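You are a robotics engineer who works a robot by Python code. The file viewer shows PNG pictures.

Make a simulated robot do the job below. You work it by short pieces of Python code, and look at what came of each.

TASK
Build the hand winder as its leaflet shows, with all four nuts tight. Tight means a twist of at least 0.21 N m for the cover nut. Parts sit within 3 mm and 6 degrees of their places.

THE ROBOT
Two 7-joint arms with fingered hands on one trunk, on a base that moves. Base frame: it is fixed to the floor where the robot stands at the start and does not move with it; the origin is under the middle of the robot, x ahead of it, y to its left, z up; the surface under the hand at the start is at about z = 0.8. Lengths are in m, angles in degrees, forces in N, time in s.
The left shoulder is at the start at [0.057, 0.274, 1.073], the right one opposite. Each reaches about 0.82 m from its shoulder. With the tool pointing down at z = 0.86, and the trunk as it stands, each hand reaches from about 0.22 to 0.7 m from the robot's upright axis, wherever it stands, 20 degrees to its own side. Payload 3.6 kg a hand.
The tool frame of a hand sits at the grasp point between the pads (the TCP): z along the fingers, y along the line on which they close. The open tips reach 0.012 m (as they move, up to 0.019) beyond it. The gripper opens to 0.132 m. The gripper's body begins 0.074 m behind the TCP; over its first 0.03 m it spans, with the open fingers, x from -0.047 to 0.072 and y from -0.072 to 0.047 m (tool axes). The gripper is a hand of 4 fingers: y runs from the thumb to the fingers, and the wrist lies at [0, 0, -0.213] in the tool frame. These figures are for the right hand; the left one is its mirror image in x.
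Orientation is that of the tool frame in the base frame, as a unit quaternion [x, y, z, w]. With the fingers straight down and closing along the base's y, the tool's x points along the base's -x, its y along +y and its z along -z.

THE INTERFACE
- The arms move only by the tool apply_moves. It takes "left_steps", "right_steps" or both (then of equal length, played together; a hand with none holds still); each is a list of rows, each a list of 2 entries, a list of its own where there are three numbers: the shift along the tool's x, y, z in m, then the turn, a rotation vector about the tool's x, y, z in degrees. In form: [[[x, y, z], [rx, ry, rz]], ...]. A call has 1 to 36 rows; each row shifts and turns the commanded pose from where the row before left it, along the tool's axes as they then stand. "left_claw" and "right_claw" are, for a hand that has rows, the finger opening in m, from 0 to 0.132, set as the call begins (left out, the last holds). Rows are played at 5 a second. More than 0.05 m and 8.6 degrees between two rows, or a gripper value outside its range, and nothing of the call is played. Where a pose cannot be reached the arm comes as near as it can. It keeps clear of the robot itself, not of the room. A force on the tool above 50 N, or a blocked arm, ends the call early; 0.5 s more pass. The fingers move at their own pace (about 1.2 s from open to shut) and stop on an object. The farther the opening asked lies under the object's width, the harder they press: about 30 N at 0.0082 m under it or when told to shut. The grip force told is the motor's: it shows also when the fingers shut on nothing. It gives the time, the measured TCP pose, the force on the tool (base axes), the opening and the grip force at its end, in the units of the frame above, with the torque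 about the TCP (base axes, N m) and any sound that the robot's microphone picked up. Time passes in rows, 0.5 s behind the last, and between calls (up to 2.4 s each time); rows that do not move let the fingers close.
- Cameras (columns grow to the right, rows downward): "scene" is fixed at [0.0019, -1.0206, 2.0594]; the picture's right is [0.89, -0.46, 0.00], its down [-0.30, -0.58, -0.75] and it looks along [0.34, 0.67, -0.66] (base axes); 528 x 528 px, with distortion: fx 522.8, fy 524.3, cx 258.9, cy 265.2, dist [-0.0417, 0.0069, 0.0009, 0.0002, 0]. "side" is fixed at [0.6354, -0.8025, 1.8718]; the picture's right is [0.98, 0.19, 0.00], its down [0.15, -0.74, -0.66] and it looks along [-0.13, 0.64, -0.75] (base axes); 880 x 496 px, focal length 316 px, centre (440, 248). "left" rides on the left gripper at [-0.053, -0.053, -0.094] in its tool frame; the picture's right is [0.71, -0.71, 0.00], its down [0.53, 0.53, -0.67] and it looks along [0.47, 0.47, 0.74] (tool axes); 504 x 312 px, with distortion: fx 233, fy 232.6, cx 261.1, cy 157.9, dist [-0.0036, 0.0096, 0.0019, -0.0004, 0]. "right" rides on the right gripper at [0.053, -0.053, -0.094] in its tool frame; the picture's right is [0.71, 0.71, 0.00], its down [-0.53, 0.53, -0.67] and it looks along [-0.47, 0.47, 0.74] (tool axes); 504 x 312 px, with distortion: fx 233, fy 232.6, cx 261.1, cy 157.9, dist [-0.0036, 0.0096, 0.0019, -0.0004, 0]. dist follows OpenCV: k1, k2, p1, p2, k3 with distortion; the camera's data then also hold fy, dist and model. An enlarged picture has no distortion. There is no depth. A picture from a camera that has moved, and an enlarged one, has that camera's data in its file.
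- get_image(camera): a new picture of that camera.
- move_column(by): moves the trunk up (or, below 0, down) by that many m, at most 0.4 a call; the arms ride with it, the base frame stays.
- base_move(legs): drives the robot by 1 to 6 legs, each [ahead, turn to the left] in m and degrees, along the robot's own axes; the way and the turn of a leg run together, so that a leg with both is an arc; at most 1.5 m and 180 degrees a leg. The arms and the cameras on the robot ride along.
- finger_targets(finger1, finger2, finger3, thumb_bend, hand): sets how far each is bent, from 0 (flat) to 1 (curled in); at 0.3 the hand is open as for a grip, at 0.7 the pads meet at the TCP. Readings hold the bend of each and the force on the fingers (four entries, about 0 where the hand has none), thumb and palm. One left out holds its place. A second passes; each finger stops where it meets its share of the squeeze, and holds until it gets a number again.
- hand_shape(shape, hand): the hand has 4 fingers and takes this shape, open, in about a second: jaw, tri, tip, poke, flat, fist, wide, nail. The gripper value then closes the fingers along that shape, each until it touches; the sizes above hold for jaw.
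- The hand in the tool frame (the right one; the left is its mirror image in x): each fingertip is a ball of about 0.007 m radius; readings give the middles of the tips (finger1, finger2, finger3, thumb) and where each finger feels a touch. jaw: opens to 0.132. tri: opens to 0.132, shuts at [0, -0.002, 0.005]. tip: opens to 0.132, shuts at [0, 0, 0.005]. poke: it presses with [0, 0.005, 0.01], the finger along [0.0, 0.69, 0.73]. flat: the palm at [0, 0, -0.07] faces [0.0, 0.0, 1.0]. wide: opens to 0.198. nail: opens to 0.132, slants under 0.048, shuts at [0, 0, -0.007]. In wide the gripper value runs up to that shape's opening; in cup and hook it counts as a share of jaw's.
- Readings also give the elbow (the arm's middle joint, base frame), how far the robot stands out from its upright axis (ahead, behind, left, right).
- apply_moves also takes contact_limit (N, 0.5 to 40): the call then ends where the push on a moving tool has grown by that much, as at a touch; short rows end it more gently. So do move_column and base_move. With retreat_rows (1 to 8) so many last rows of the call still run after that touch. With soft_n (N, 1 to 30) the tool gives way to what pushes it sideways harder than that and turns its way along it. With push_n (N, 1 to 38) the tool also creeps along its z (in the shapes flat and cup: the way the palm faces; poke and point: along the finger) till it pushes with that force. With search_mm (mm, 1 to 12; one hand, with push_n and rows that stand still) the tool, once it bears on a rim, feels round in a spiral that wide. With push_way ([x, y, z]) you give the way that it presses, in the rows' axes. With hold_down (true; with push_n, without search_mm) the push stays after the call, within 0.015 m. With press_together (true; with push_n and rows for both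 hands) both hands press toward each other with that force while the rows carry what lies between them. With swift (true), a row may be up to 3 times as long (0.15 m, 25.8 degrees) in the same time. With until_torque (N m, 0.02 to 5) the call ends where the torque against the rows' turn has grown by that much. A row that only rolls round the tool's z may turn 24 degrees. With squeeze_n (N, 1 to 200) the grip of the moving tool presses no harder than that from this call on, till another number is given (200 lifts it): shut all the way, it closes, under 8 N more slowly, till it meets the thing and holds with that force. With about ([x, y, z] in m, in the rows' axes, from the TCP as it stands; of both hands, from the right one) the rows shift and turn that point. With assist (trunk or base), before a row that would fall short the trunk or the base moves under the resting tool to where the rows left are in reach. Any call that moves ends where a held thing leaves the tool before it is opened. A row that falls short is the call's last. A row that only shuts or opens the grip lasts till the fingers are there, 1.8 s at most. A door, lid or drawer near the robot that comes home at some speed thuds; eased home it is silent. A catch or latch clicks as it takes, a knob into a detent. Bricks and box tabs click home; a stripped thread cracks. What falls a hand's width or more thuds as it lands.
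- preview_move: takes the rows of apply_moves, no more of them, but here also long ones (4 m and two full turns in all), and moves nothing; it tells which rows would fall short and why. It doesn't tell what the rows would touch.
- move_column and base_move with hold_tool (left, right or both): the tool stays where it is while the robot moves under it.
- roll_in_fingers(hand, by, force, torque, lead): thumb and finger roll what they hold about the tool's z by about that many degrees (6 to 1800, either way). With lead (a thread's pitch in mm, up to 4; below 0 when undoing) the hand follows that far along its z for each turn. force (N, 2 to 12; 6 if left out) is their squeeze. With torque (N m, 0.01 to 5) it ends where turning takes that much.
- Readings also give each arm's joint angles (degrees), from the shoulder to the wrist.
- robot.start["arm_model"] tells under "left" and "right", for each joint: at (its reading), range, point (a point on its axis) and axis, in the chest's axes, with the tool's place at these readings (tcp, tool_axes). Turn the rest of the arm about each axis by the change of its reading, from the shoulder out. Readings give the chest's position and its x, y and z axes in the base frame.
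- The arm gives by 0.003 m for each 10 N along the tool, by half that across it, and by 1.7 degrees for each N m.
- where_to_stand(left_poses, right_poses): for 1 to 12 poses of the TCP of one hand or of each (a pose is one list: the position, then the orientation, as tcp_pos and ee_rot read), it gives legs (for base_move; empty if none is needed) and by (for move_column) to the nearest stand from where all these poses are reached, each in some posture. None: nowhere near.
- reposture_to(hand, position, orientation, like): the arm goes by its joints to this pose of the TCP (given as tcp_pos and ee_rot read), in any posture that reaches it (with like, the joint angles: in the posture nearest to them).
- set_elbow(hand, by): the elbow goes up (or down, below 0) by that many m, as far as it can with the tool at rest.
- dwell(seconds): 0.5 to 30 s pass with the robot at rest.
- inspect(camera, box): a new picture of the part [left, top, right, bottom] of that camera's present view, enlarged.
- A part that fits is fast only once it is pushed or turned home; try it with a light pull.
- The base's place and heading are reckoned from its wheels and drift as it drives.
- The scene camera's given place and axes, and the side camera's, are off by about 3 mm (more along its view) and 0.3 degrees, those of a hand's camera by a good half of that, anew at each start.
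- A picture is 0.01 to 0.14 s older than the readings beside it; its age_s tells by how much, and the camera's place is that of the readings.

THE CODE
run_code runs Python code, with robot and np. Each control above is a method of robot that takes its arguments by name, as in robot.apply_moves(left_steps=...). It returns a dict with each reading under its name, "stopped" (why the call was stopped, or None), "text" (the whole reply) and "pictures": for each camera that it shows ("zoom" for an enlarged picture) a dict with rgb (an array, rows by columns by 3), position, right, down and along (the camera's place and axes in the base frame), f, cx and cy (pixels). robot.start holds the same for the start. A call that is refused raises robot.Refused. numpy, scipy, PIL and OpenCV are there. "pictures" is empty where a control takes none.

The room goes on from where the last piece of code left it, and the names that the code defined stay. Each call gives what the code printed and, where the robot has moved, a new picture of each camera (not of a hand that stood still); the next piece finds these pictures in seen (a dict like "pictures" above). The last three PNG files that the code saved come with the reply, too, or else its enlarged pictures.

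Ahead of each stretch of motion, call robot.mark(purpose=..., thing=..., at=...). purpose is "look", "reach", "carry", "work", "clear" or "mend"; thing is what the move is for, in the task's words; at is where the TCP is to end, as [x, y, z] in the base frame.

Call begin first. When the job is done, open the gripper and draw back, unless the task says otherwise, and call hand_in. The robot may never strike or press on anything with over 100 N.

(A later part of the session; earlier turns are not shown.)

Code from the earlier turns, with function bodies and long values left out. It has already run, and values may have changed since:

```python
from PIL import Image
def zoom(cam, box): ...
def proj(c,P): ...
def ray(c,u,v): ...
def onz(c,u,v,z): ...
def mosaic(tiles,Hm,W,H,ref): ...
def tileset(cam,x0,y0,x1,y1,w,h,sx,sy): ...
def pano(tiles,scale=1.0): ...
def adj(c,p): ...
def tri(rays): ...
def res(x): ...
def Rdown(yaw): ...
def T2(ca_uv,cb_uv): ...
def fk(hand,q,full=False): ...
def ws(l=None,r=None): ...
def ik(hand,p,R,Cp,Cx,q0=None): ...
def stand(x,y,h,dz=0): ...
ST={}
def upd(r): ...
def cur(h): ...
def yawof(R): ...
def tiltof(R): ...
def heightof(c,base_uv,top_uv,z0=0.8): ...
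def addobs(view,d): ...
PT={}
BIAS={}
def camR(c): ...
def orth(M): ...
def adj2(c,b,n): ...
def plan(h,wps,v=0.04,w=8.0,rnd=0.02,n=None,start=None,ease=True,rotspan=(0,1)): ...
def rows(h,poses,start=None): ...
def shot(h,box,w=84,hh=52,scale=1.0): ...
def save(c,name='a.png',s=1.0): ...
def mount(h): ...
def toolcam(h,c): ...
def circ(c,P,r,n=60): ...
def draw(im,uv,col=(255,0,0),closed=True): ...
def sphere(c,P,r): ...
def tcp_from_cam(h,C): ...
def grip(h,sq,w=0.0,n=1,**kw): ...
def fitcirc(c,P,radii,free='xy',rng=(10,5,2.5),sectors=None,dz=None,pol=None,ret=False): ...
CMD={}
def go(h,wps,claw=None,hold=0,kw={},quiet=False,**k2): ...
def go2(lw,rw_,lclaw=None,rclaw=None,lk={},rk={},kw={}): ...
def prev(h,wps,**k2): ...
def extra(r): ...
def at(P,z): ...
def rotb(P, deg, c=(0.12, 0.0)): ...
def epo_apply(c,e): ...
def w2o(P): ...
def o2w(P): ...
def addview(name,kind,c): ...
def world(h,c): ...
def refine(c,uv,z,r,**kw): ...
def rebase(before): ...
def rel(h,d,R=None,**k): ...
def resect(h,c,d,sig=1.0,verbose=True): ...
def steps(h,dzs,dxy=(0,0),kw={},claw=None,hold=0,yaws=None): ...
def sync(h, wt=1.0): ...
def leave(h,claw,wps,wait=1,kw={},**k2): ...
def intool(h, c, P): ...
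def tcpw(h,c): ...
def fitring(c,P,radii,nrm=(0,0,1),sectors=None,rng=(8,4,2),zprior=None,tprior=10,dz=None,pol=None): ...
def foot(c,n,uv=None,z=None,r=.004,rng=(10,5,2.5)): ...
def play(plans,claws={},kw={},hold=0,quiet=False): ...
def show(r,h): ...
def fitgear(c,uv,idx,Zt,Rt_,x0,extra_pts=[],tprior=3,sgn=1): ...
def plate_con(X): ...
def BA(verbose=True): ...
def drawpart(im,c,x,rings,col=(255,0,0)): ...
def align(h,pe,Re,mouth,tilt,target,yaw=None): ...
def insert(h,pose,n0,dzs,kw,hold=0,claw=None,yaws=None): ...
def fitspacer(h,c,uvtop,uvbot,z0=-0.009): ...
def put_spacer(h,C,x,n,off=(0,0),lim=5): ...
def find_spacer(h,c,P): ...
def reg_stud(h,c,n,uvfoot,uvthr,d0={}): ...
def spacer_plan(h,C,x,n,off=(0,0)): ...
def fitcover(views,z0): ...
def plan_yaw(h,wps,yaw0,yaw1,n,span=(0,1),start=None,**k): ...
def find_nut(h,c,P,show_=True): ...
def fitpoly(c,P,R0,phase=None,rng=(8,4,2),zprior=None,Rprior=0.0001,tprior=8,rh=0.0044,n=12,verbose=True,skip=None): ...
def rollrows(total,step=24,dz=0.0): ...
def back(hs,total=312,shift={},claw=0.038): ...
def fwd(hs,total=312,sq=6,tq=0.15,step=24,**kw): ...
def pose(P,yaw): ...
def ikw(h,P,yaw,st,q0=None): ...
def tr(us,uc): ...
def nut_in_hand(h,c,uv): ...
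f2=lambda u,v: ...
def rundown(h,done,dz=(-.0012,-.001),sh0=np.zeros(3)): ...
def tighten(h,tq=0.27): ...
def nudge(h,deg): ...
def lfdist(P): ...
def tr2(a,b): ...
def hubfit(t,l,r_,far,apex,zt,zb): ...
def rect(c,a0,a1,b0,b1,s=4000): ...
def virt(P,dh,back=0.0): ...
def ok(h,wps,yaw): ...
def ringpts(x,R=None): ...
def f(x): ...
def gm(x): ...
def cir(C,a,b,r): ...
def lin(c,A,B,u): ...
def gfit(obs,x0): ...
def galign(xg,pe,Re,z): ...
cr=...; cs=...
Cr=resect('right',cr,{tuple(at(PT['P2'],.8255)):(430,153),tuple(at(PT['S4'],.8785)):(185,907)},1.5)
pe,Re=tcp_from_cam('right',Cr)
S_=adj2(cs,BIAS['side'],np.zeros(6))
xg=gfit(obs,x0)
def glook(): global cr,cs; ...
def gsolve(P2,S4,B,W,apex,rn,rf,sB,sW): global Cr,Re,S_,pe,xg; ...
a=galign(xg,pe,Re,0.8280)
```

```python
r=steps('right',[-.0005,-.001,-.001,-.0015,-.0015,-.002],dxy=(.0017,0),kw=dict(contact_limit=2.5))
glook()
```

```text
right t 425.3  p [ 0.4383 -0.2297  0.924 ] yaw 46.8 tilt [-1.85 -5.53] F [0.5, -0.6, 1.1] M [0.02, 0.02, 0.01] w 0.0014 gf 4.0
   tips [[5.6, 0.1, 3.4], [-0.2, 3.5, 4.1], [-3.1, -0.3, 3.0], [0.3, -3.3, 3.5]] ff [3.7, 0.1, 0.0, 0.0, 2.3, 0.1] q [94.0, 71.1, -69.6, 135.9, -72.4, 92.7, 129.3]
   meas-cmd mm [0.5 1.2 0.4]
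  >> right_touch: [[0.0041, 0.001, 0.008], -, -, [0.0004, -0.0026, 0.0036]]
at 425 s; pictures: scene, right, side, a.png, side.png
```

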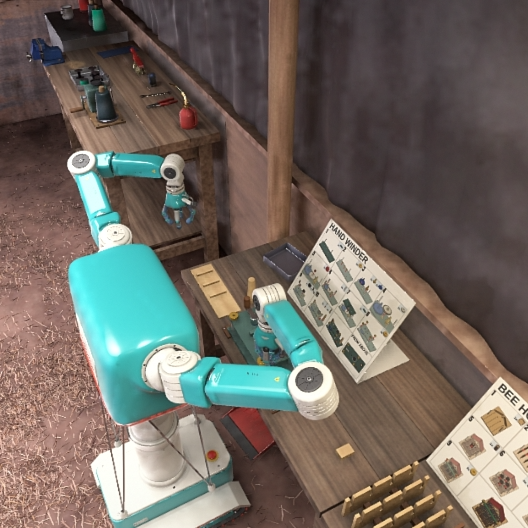

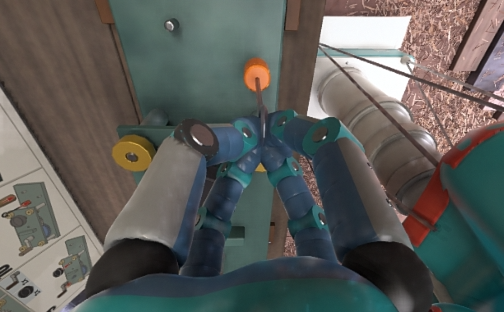

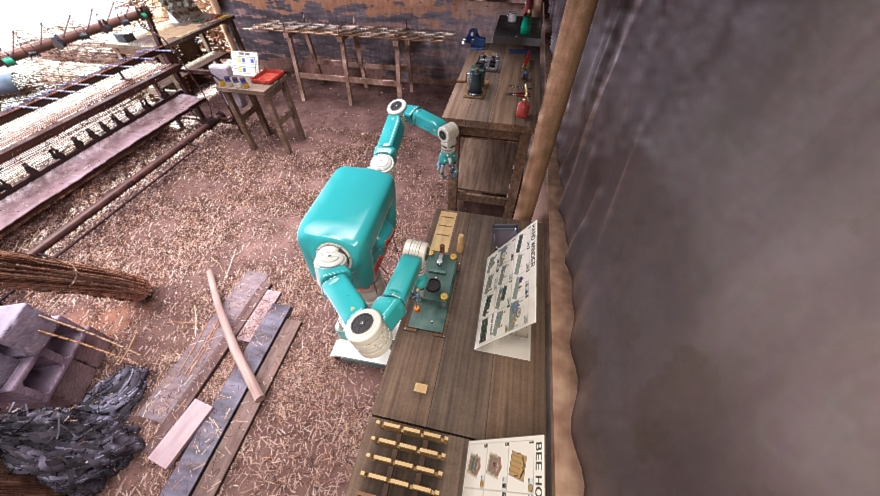

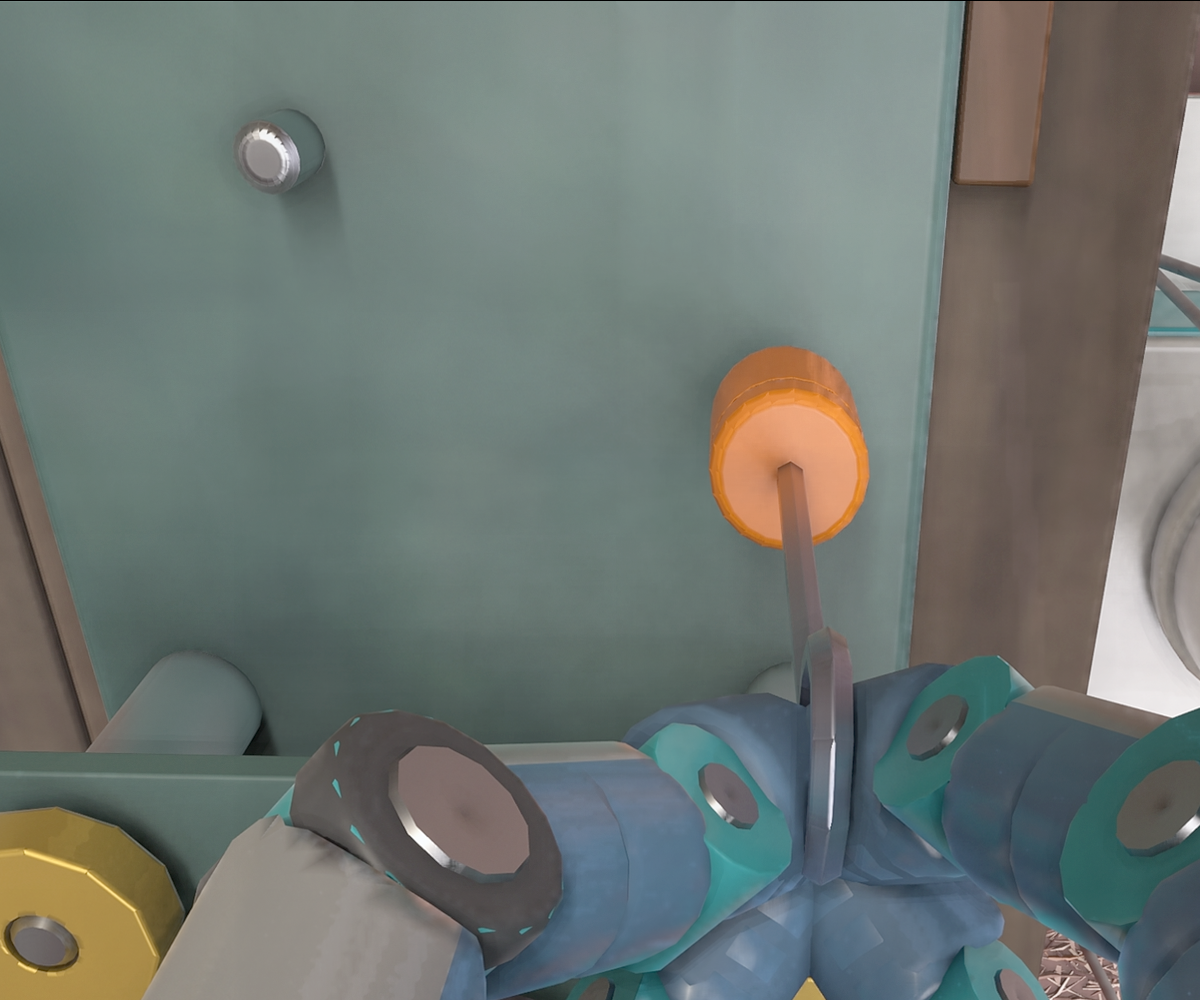

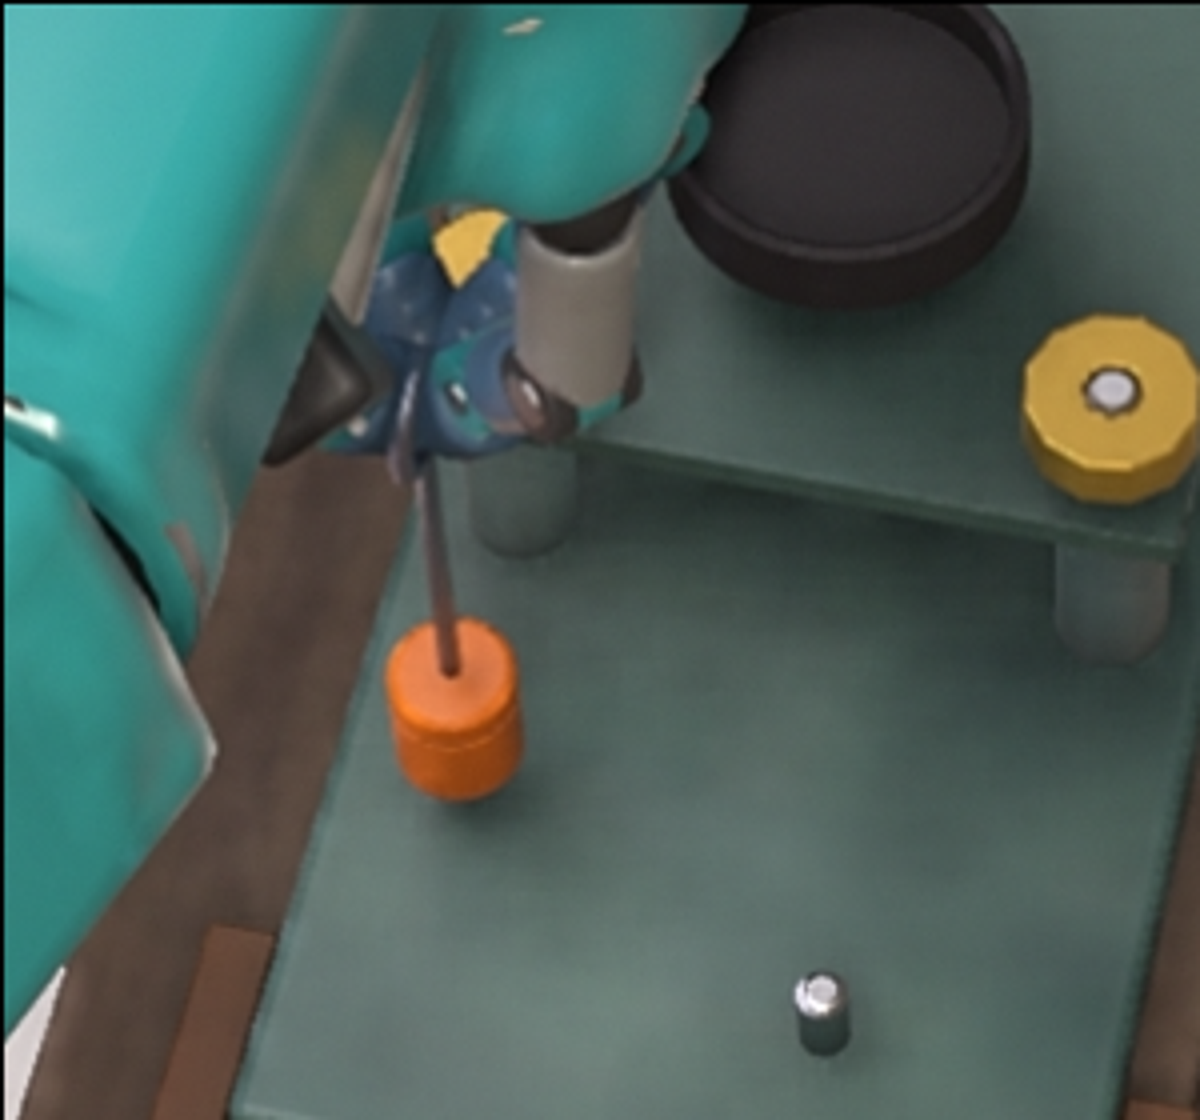

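```python
gsolve((263,158),(42,944),(790,472),160,346,(828,626),(824,886),(450,671),(427,470))
```

```text
resect [-0.  -0.2 -1.4] [-0.04  0.06 -0.03] res [ 0.   0.5 -0.  -0.9]
[ 0.4364 -0.2286  0.9225] 46.81945435040492 [-1.8564 -5.5846]
res [-0.2  0.7  0.3 -0.3 -0.2  0.8 -0.2 -0.7 -0.4  0.7 -2.1]
C [ 0.4351 -0.2379  0.9196] n [ 0.0153 -0.0035 -0.9999] tilt 0.9 ring dir -91.1 mouth [ 0.4365 -0.2383  0.8246]
in tool [ 0.0074 -0.0053  0.0039] [-0.1011  0.0297  0.9944] mouth-pin [ 1.5 -3.3 -0.9]
at 425 s; pictures: none, as the robot has not moved
```

```python
z1=zoom('scene',[250,335,290,375]);Image.fromarray(z1['rgb']).resize((1056,1056),Image.BICUBIC).save('scene.png')
z2=zoom('right',[225,95,305,165]);g=(255*(z2['rgb']/255.)**.6).astype(np.uint8);Image.fromarray(g).resize((g.shape[1]*3,g.shape[0]*3),Image.BICUBIC).save('a.png')
print(ST['right_bend'],ST['right_touch'])
```

```text
[0.71, 0.72, 0.72, 0.71] [[0.0041, 0.001, 0.008], None, None, [0.0004, -0.0026, 0.0036]]
at 425 s; pictures: scene.png, a.png
```

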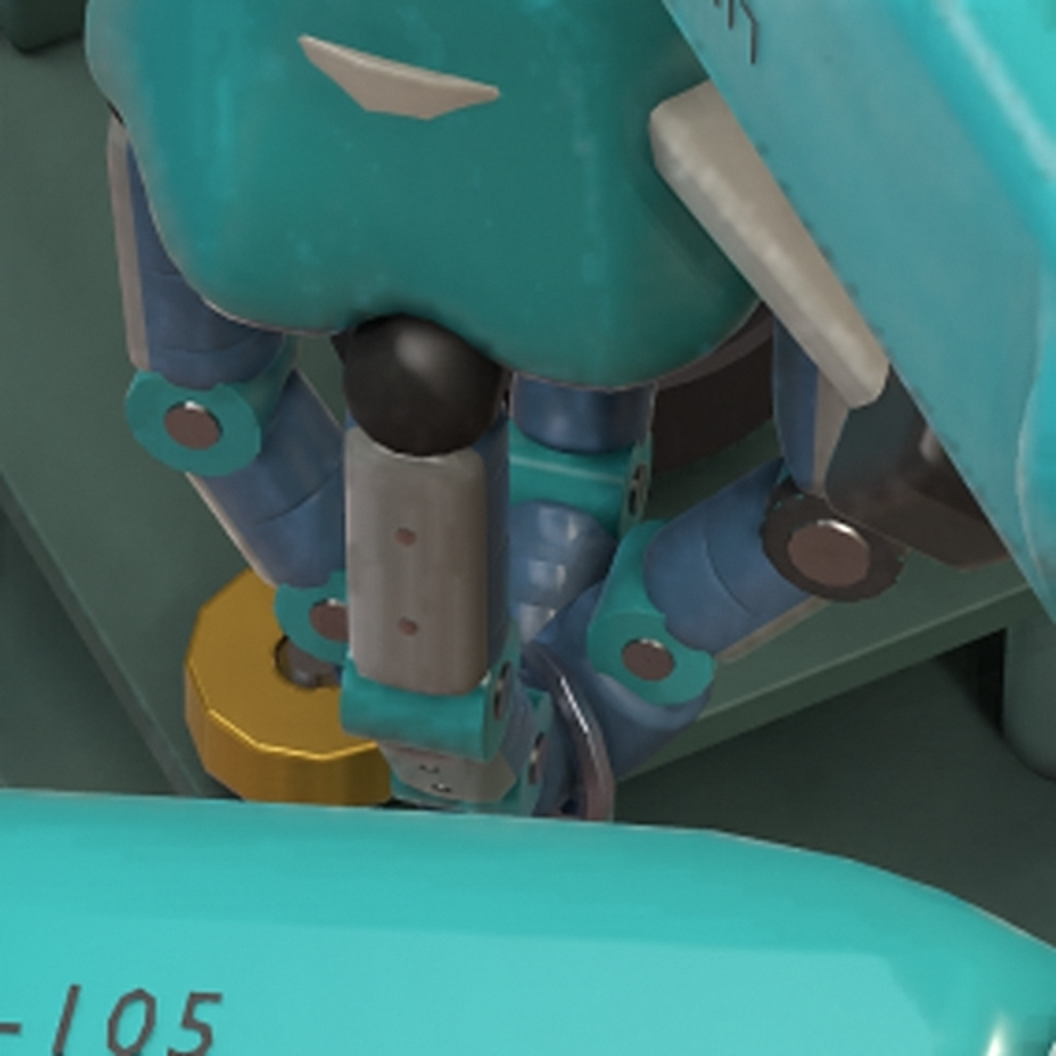

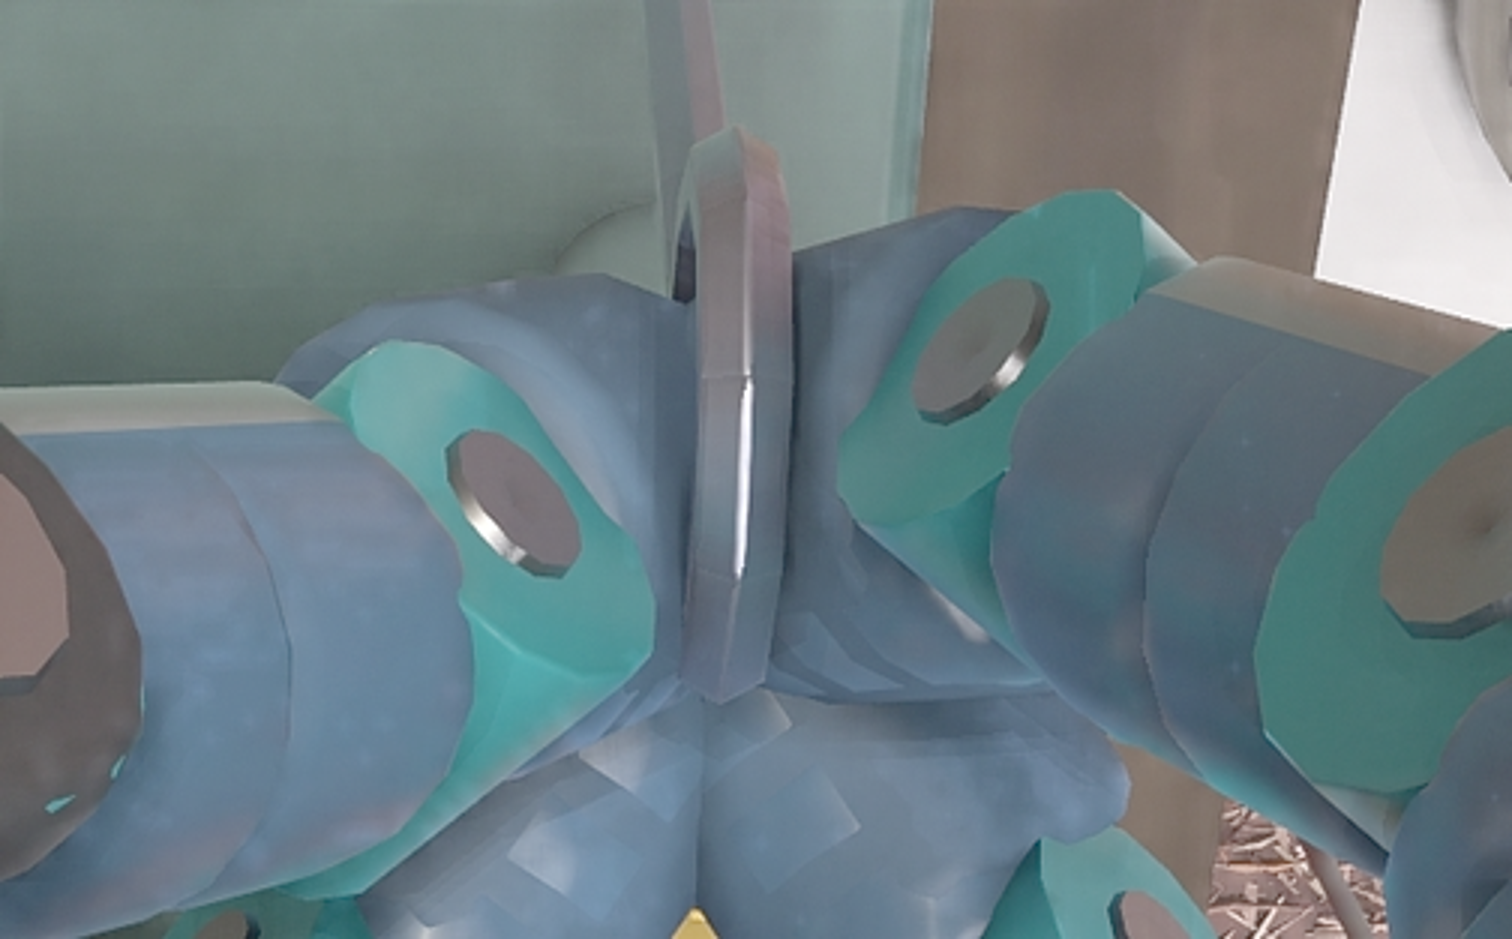

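```python
robot.mark(purpose='mend',thing='wire guide, after it slipped in the pinch',at=at(PT['P1'],.912))
p,R=CMD['right']
r=play({'right':[(p+[0,0,.003],R),(p+[-.0014,.0033,.0032],R)]},{},{})
glook()
```

```text
right t 426.2  p [ 0.4346 -0.2266  0.927 ] yaw 46.8 tilt [-1.85 -5.53] F [0.0, 0.2, 0.0] M [0.01, -0.02, -0.01] w 0.0015 gf 4.5
   tips [[5.6, 0.1, 3.4], [-0.2, 3.5, 4.1], [-3.1, -0.3, 3.0], [0.3, -3.3, 3.5]] ff [1.9, 0.1, 0.0, 0.0, 2.1, 0.0] q [94.5, 70.6, -69.3, 135.9, -71.8, 92.9, 130.0]
   meas-cmd mm [-1.8  1.   0.2]
  >> right_touch: [[0.0026, -0.0009, 0.0036], -, -, [0.0, -0.0029, 0.0053]]
at 426 s; pictures: scene, side, a.png, side.png
```

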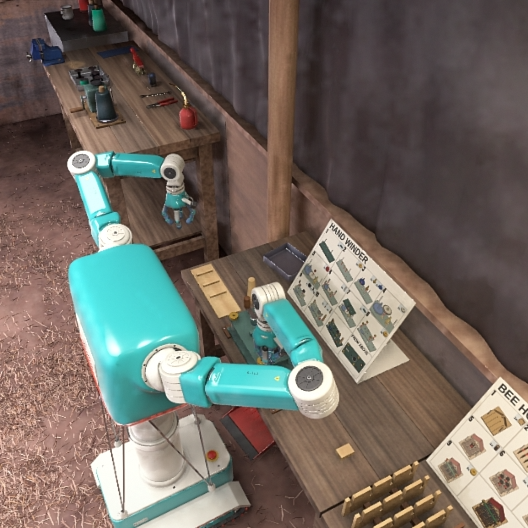

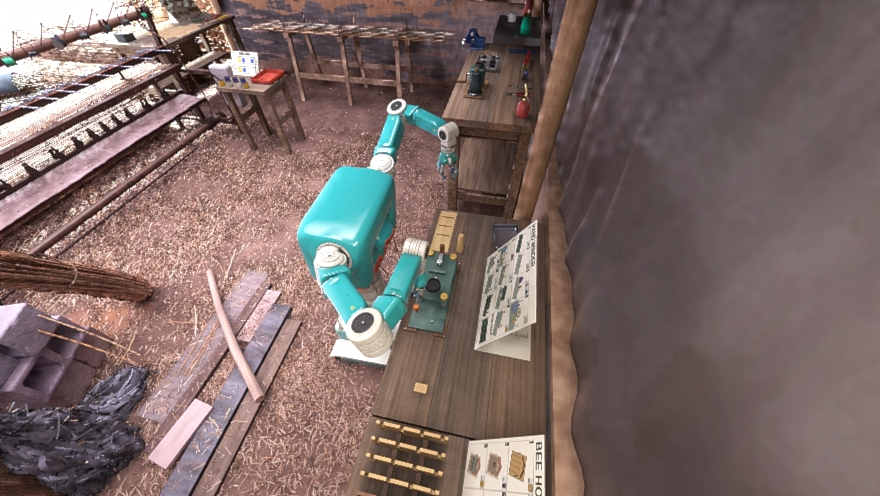

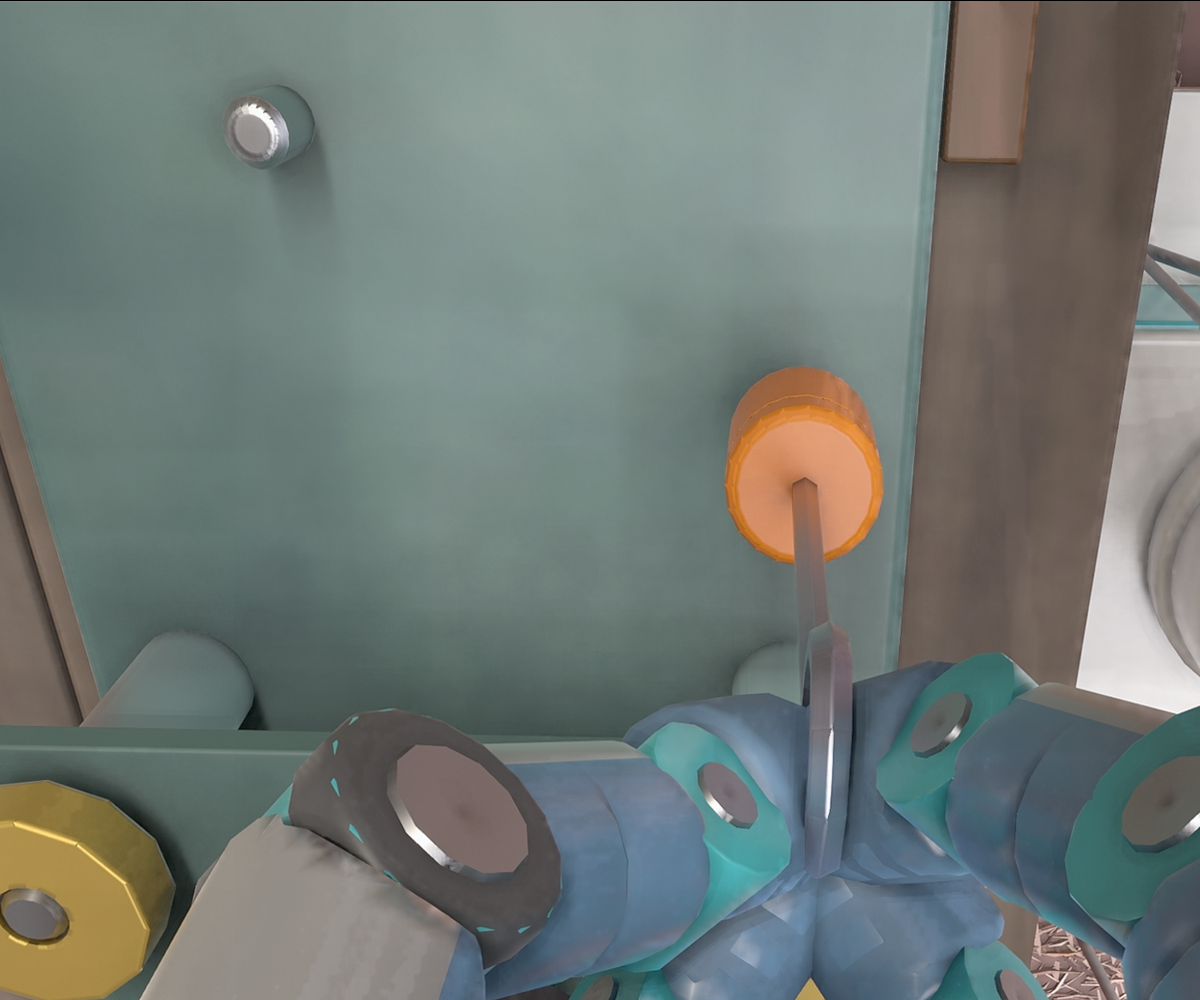

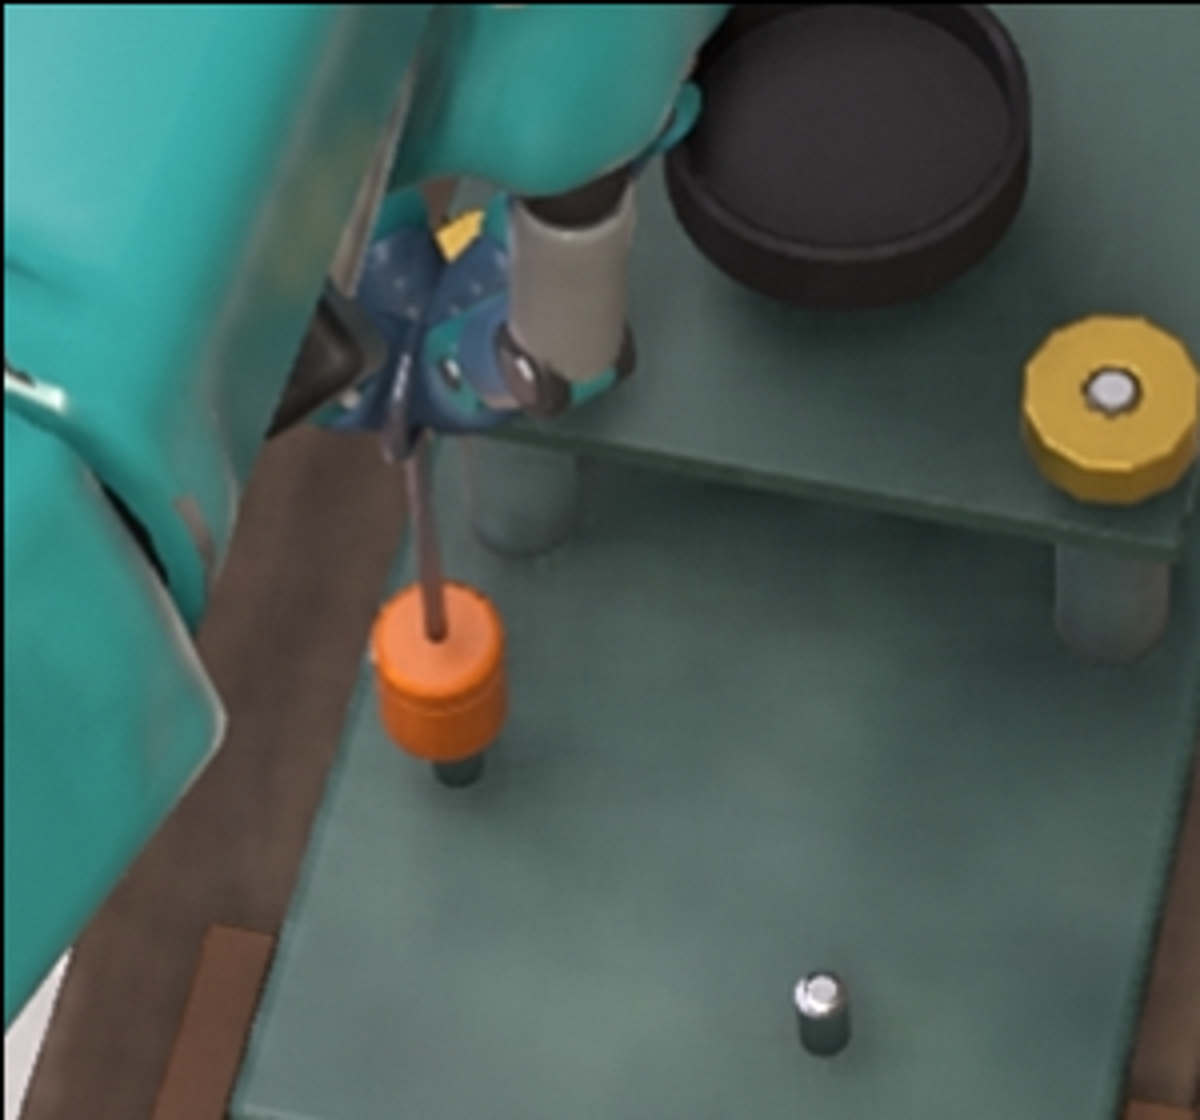

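```python
gsolve((251,133),(34,915),(805,488),158.5,366,(829,622),(824,878),(435,637),(415,470))
```

```text
resect [ 0.6  0.1 -0.2] [ 0.05 -0.   -0.09] res [ 0.4  0.4 -0.6 -0.4]
[ 0.4347 -0.2261  0.9254] 46.69841033213167 [-1.811  -5.5894]
res [-0.3 -0.1 -0.2  0.1 -0.   0.4 -0.  -0.3 -0.8 -0.2 -0.4]
C [ 0.4332 -0.2355  0.9214] n [-0.0087  0.0268 -0.9996] tilt 1.6 ring dir -90.7 mouth [ 0.4324 -0.2329  0.8264]
in tool [ 0.0074 -0.0052  0.0049] [-0.1059  0.0687  0.992 ] mouth-pin [-2.7  2.   0.9]
at 426 s; pictures: none, as the robot has not moved
```

```python
p,R=CMD['right']
r=play({'right':[(p+[.0013,-.001,.0005],R),(p+[.0026,-.0019,.0005],R)]},{},{})
glook()
```

```text
right t 427.1  p [ 0.437  -0.2283  0.9266] yaw 46.8 tilt [-1.85 -5.53] F [0.9, -0.9, -1.0] M [-0.04, 0.0, -0.03] w 0.0012 gf 4.4
   tips [[6.1, 0.2, 4.6], [-0.2, 3.5, 4.1], [-3.1, -0.3, 3.0], [0.3, -3.3, 3.5]] ff [1.6, 0.0, 0.0, 0.0, 2.4, 0.0] q [94.3, 70.9, -69.3, 135.5, -71.9, 93.0, 129.3]
   meas-cmd mm [-2.   1.2 -0.7]
  >> right_touch: [[0.0035, 0.0004, 0.0036], -, -, [0.0001, -0.0031, 0.0064]]
at 427 s; pictures: scene, side, a.png, side.png
```

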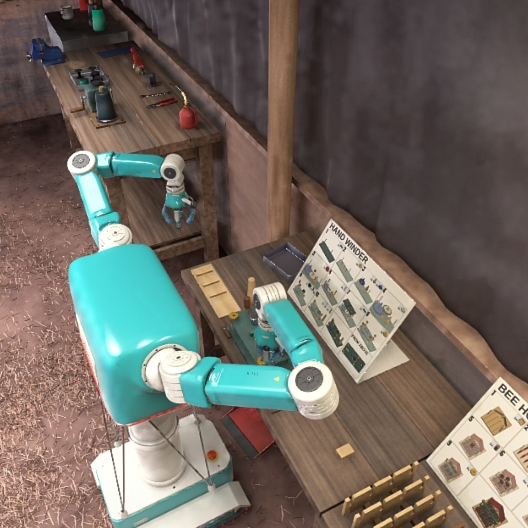

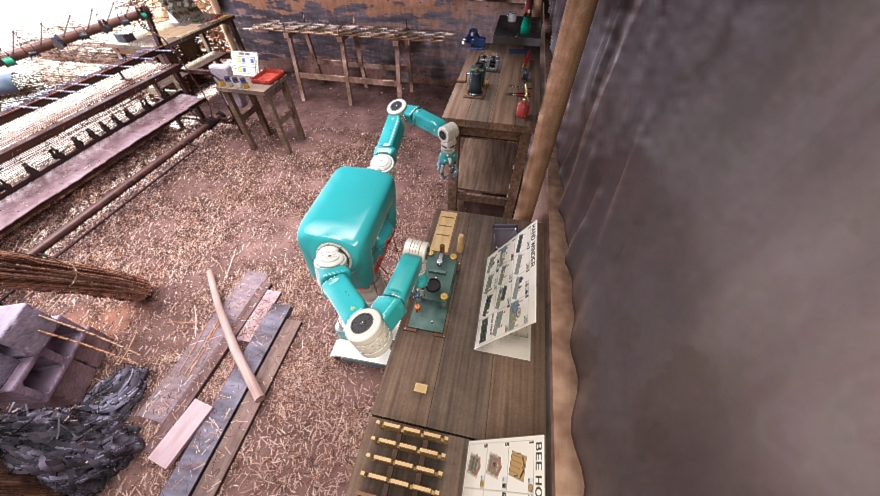

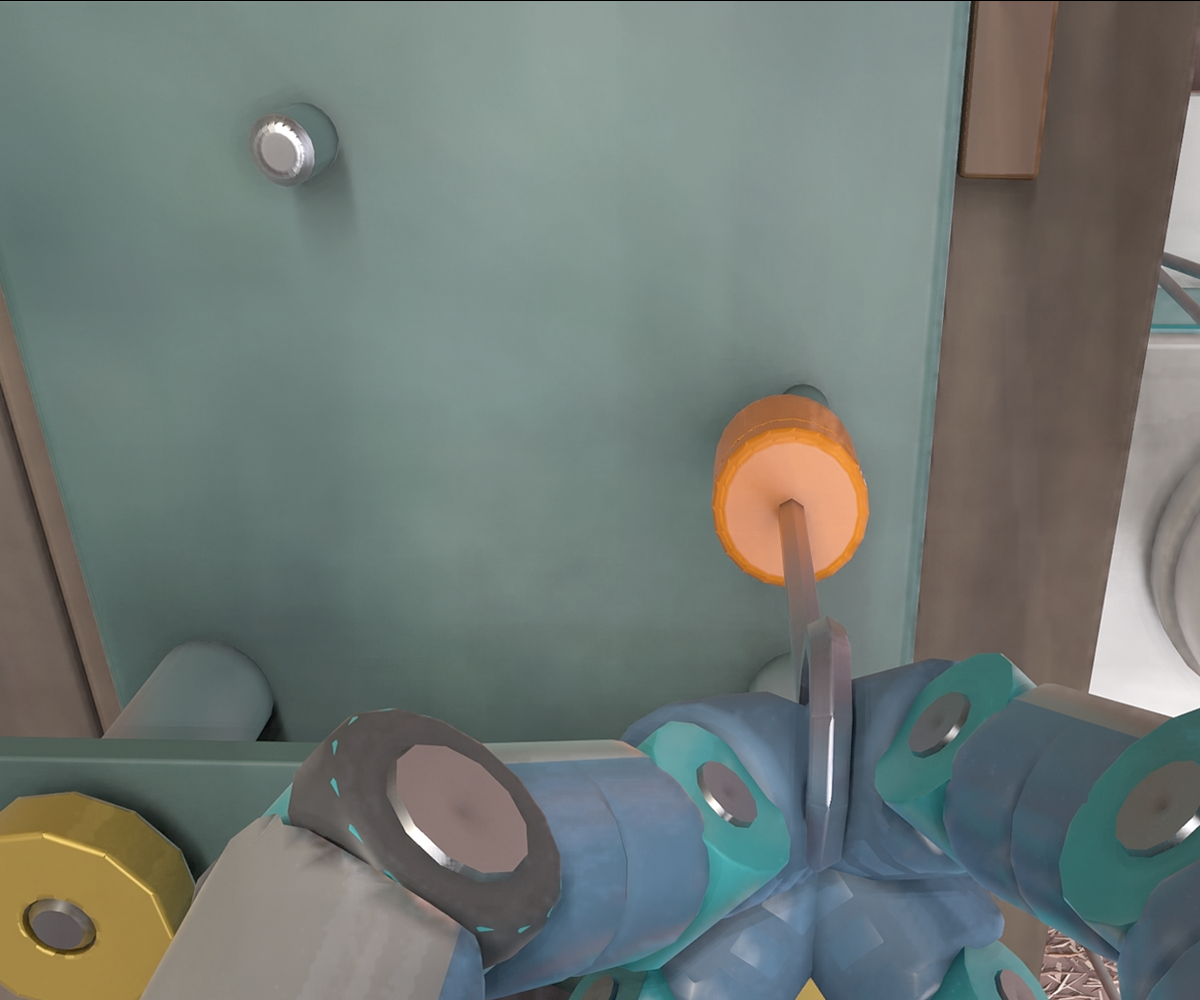

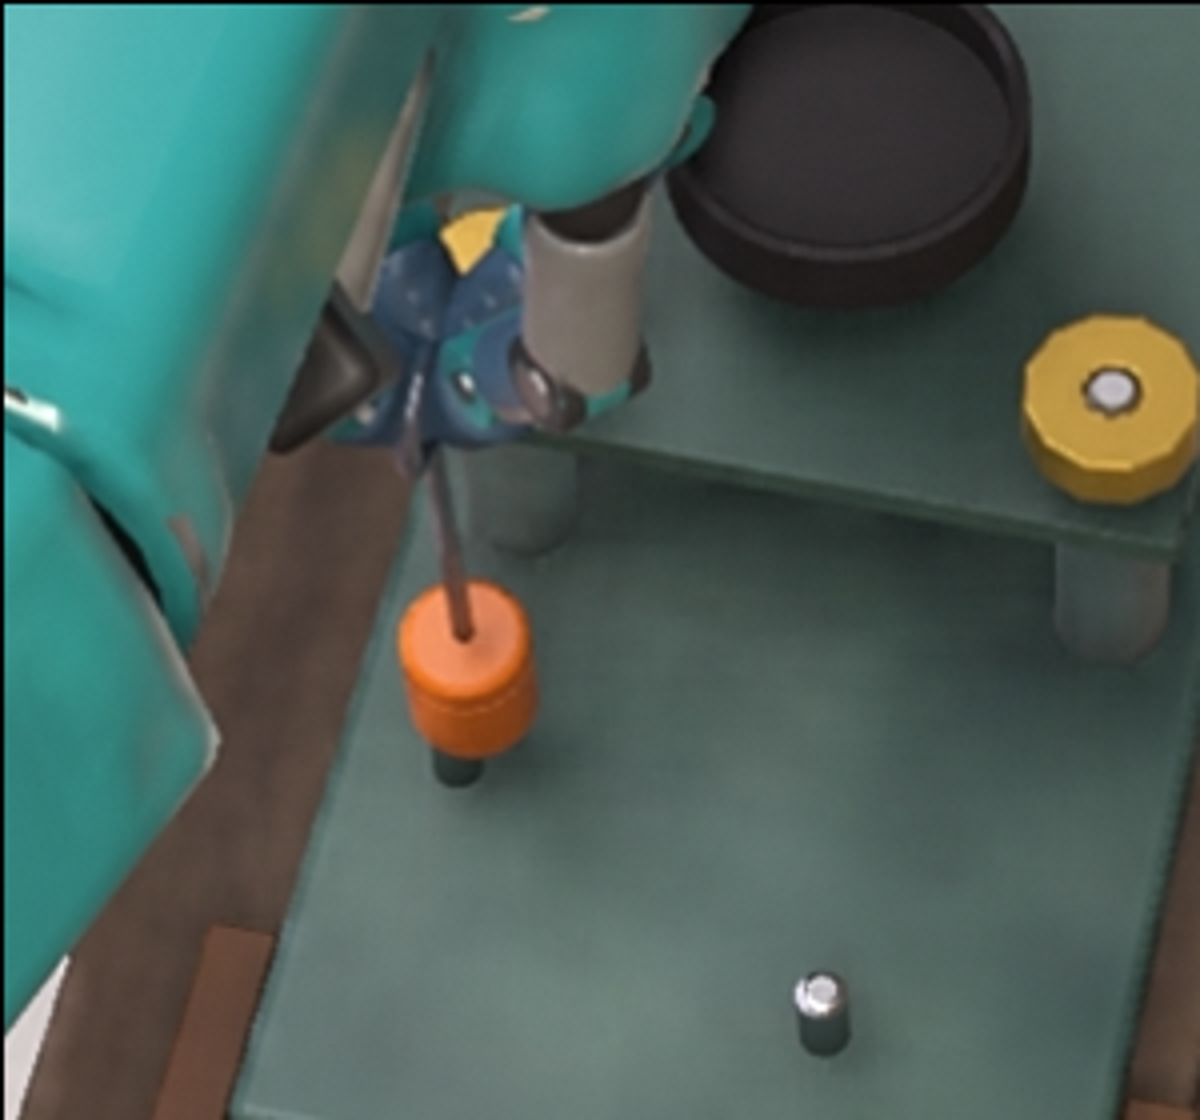

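```python
gsolve((280,152),(60,927),(791,509),156.5,394,(828,616),(824,871),(463,637),(432,470))
```

```text
resect [ 0.5 -0.5 -0.5] [-0.04 -0.02 -0.03] res [-0.1  0.2 -0.  -0.4]
[ 0.4378 -0.228   0.9255] 46.88348767250662 [-1.9101 -5.7194]
res [ 0.1  0.3  0.3 -0.2  0.   0.   0.  -0.2  0.1  0.2  0.3]
C [ 0.4364 -0.2379  0.9212] n [ 0.0113  0.0696 -0.9975] tilt 4.0 ring dir -90.9 mouth [ 0.4375 -0.2313  0.8265]
in tool [ 0.0077 -0.0056  0.0052] [-0.1534  0.0832  0.9847] mouth-pin [2.4 3.6 1. ]
at 427 s; pictures: none, as the robot has not moved
```

```python
robot.mark(purpose='mend',thing='stand the wire guide on the plate to grip it anew',at=[0.455,-0.24,0.913])
p,R=CMD['right']
r=play({'right':[(p+[.006,-.003,.001],R),(p+[.015,-.009,.0005],R),(p+[.018,-.012,-.005],R),(p+[.018,-.012,-.011],R),(p+[.018,-.010,-.0138],R)]},{},{})
glook()
```

```text
right t 428.3  p [ 0.4556 -0.2393  0.9135] yaw 46.8 tilt [-1.85 -5.53] F [-0.7, -0.9, -0.4] M [-0.04, -0.03, 0.03] w 0.0012 gf 4.7
   tips [[6.1, 0.2, 4.6], [-0.2, 3.5, 4.1], [-3.1, -0.3, 3.0], [0.2, -5.3, 4.1]] ff [1.9, 4.3, 0.1, 0.0, 2.7, 0.0] q [91.7, 71.8, -70.3, 133.0, -75.2, 92.7, 125.2]
   meas-cmd mm [-1.4  0.2 -0. ]
  >> right_touch: [[0.0038, -0.0005, 0.004], [-0.0004, 0.0031, 0.0084], -, [0.0005, -0.0032, 0.0058]]
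at 428 s; pictures: scene, right, side, a.png, side.png
```

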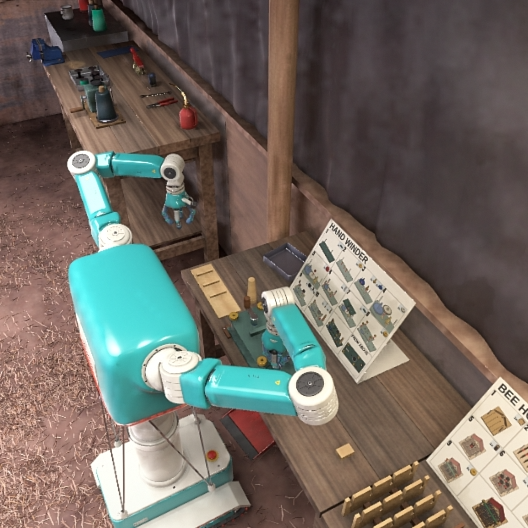

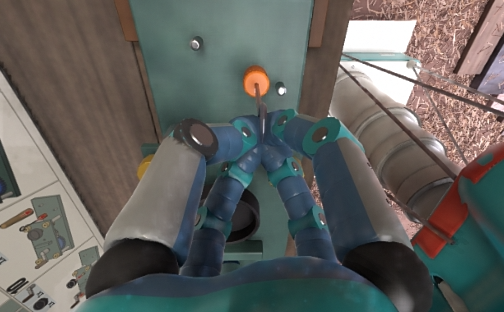

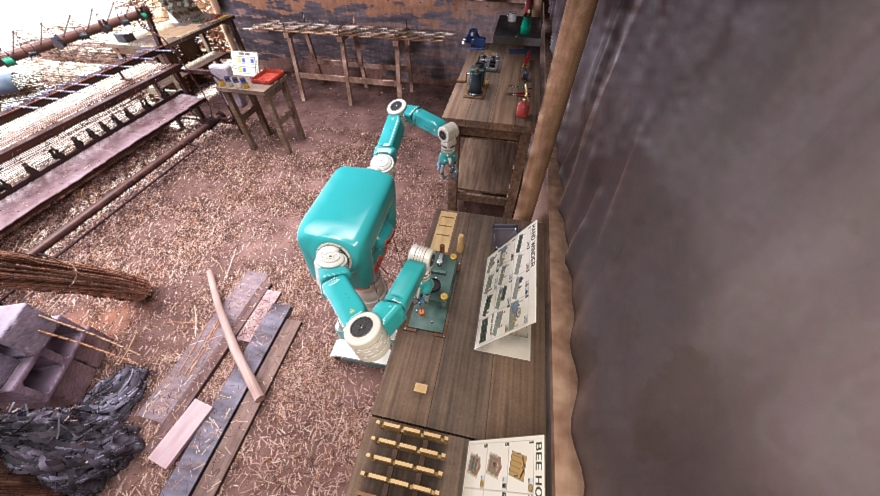

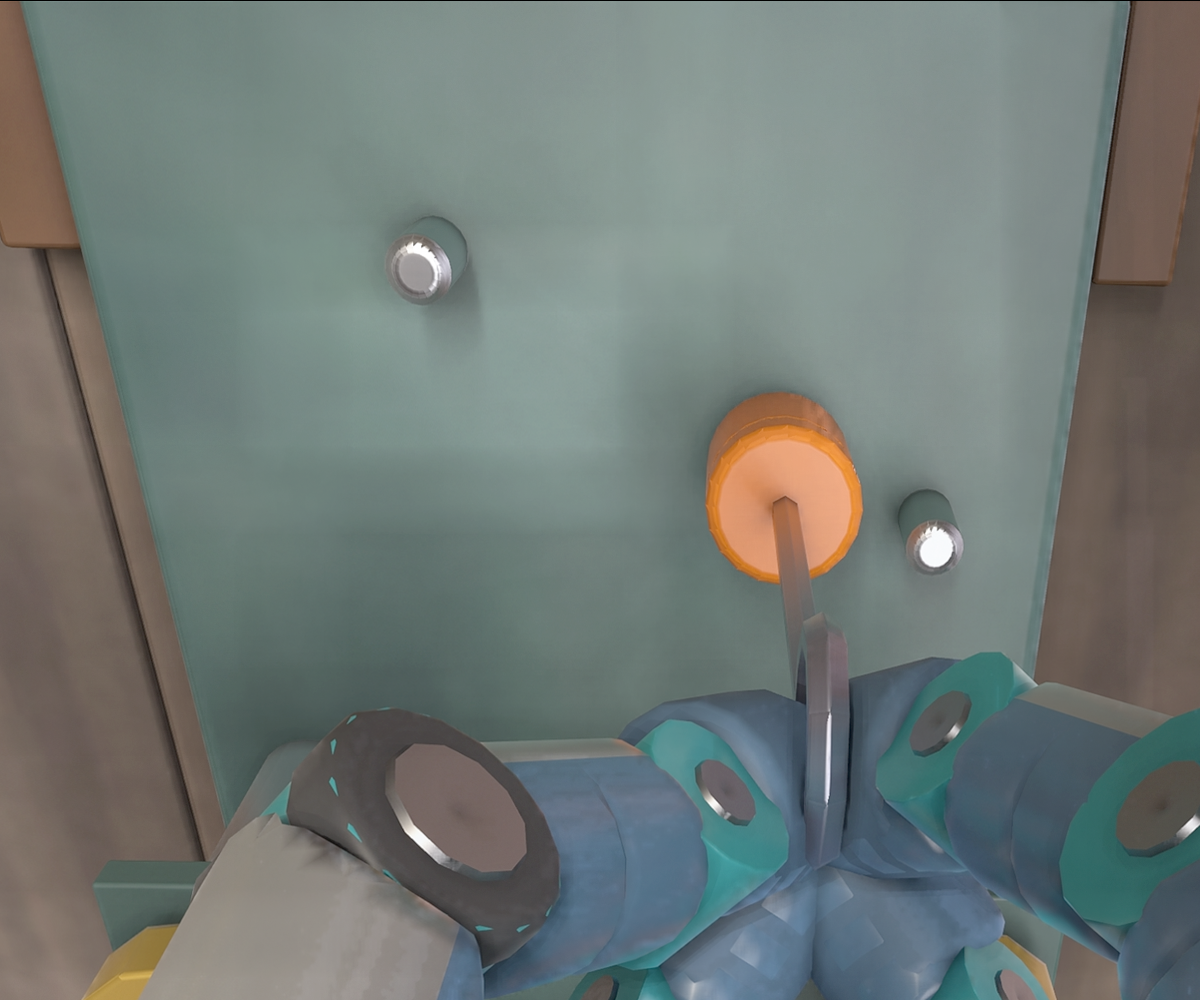

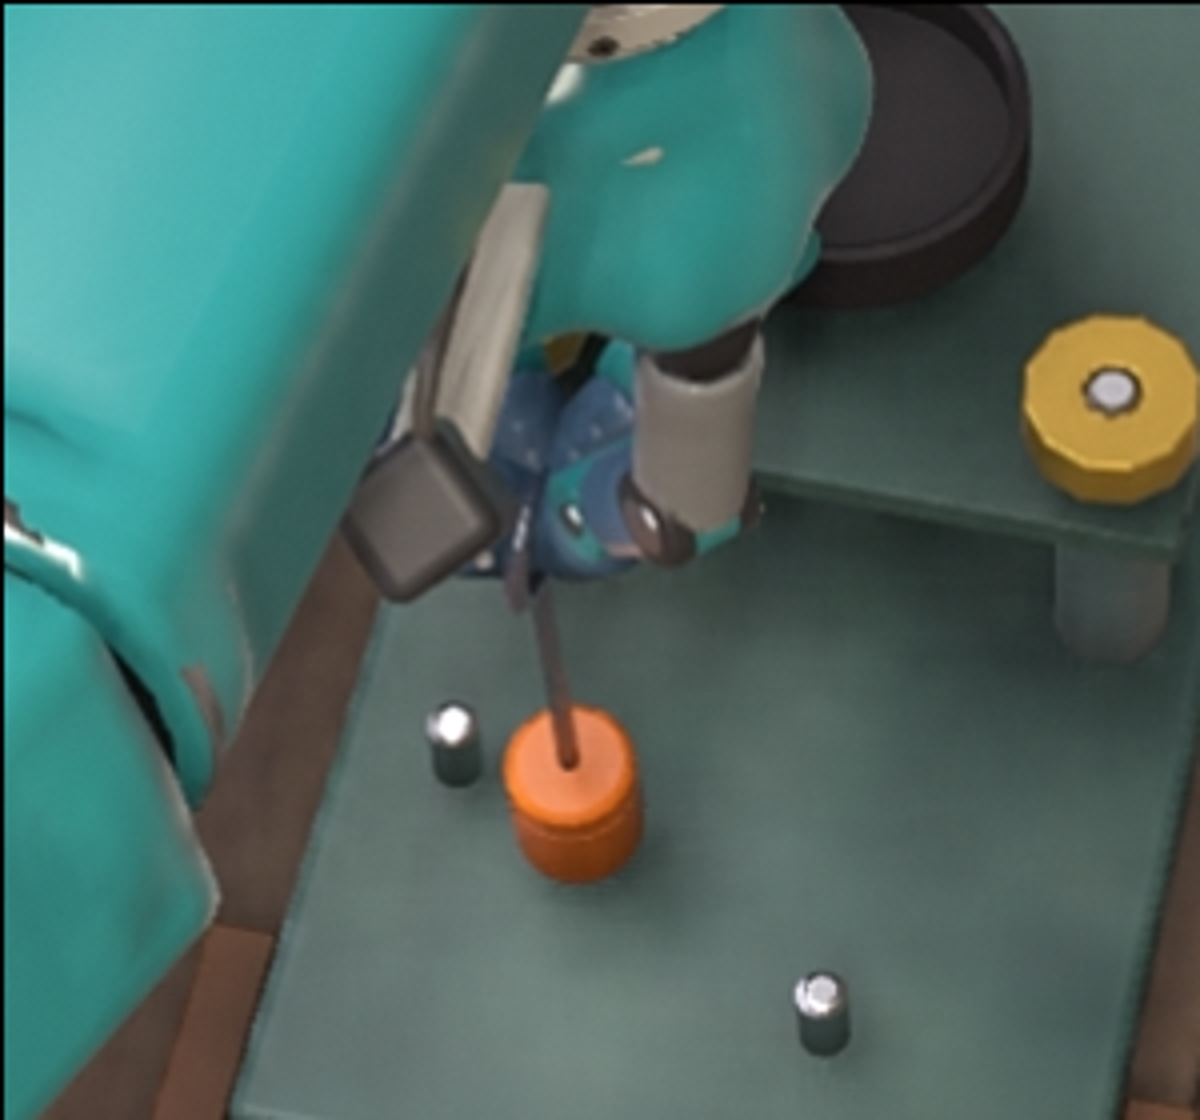

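```python
def gsolve2(P2,P1,B,W,apex,rn,rf,sB,sW):
    global Cr,pe,Re,S_,xg
    o=np.array([150,0])
    Cr=resect('right',cr,{tuple(at(PT['P2'],.8255)):o+P2,tuple(at(PT['P1'],.8255)):o+P1},1.5)
    pe,Re=tcp_from_cam('right',Cr);print(pe,yawof(Re),tiltof(Re))
    S_=adj2(cs,BIAS['side'],np.zeros(6))
    obs=dict(B=o+B,W=W,apex=apex,rn=o+rn,rf=o+rf,sB=np.array(sB)/4-.375,sW=np.array(sW)/4-.375)
    xg=gfit(obs,np.r_[pe+[0,-.004,-.005],0,0,-np.pi/2])
    C,n,e,g=gm(xg);print('in tool',Re.inv().apply(C-pe),Re.inv().apply(n),'mouth-pin',((C+.095*n-at(PT['P1'],.8255))*1e3).round(1))
gsolve2((416,272),(936,550),(785,506),156,391,(825,613),(822,867),(569,765),(540,600))
```

```text
resect [-0.5 -0.1 -1.2] [-0.03  0.05 -0.05] res [ 1.3 -0.3 -1.2  0. ]
[ 0.4556 -0.2389  0.912 ] 46.82196493691412 [-1.8398 -5.5761]
res [ 0.1  0.3  0.4 -0.1 -0.   0.1 -0.  -0.2  0.3  0.5 -0.1]
C [ 0.4544 -0.2487  0.9071] n [ 0.0204  0.0695 -0.9974] tilt 4.2 ring dir -90.9 mouth [ 0.4564 -0.2421  0.8123]
in tool [ 0.0075 -0.0056  0.0059] [-0.1568  0.0759  0.9847] mouth-pin [ 21.3  -7.2 -13.2]
at 428 s; pictures: none, as the robot has not moved
```

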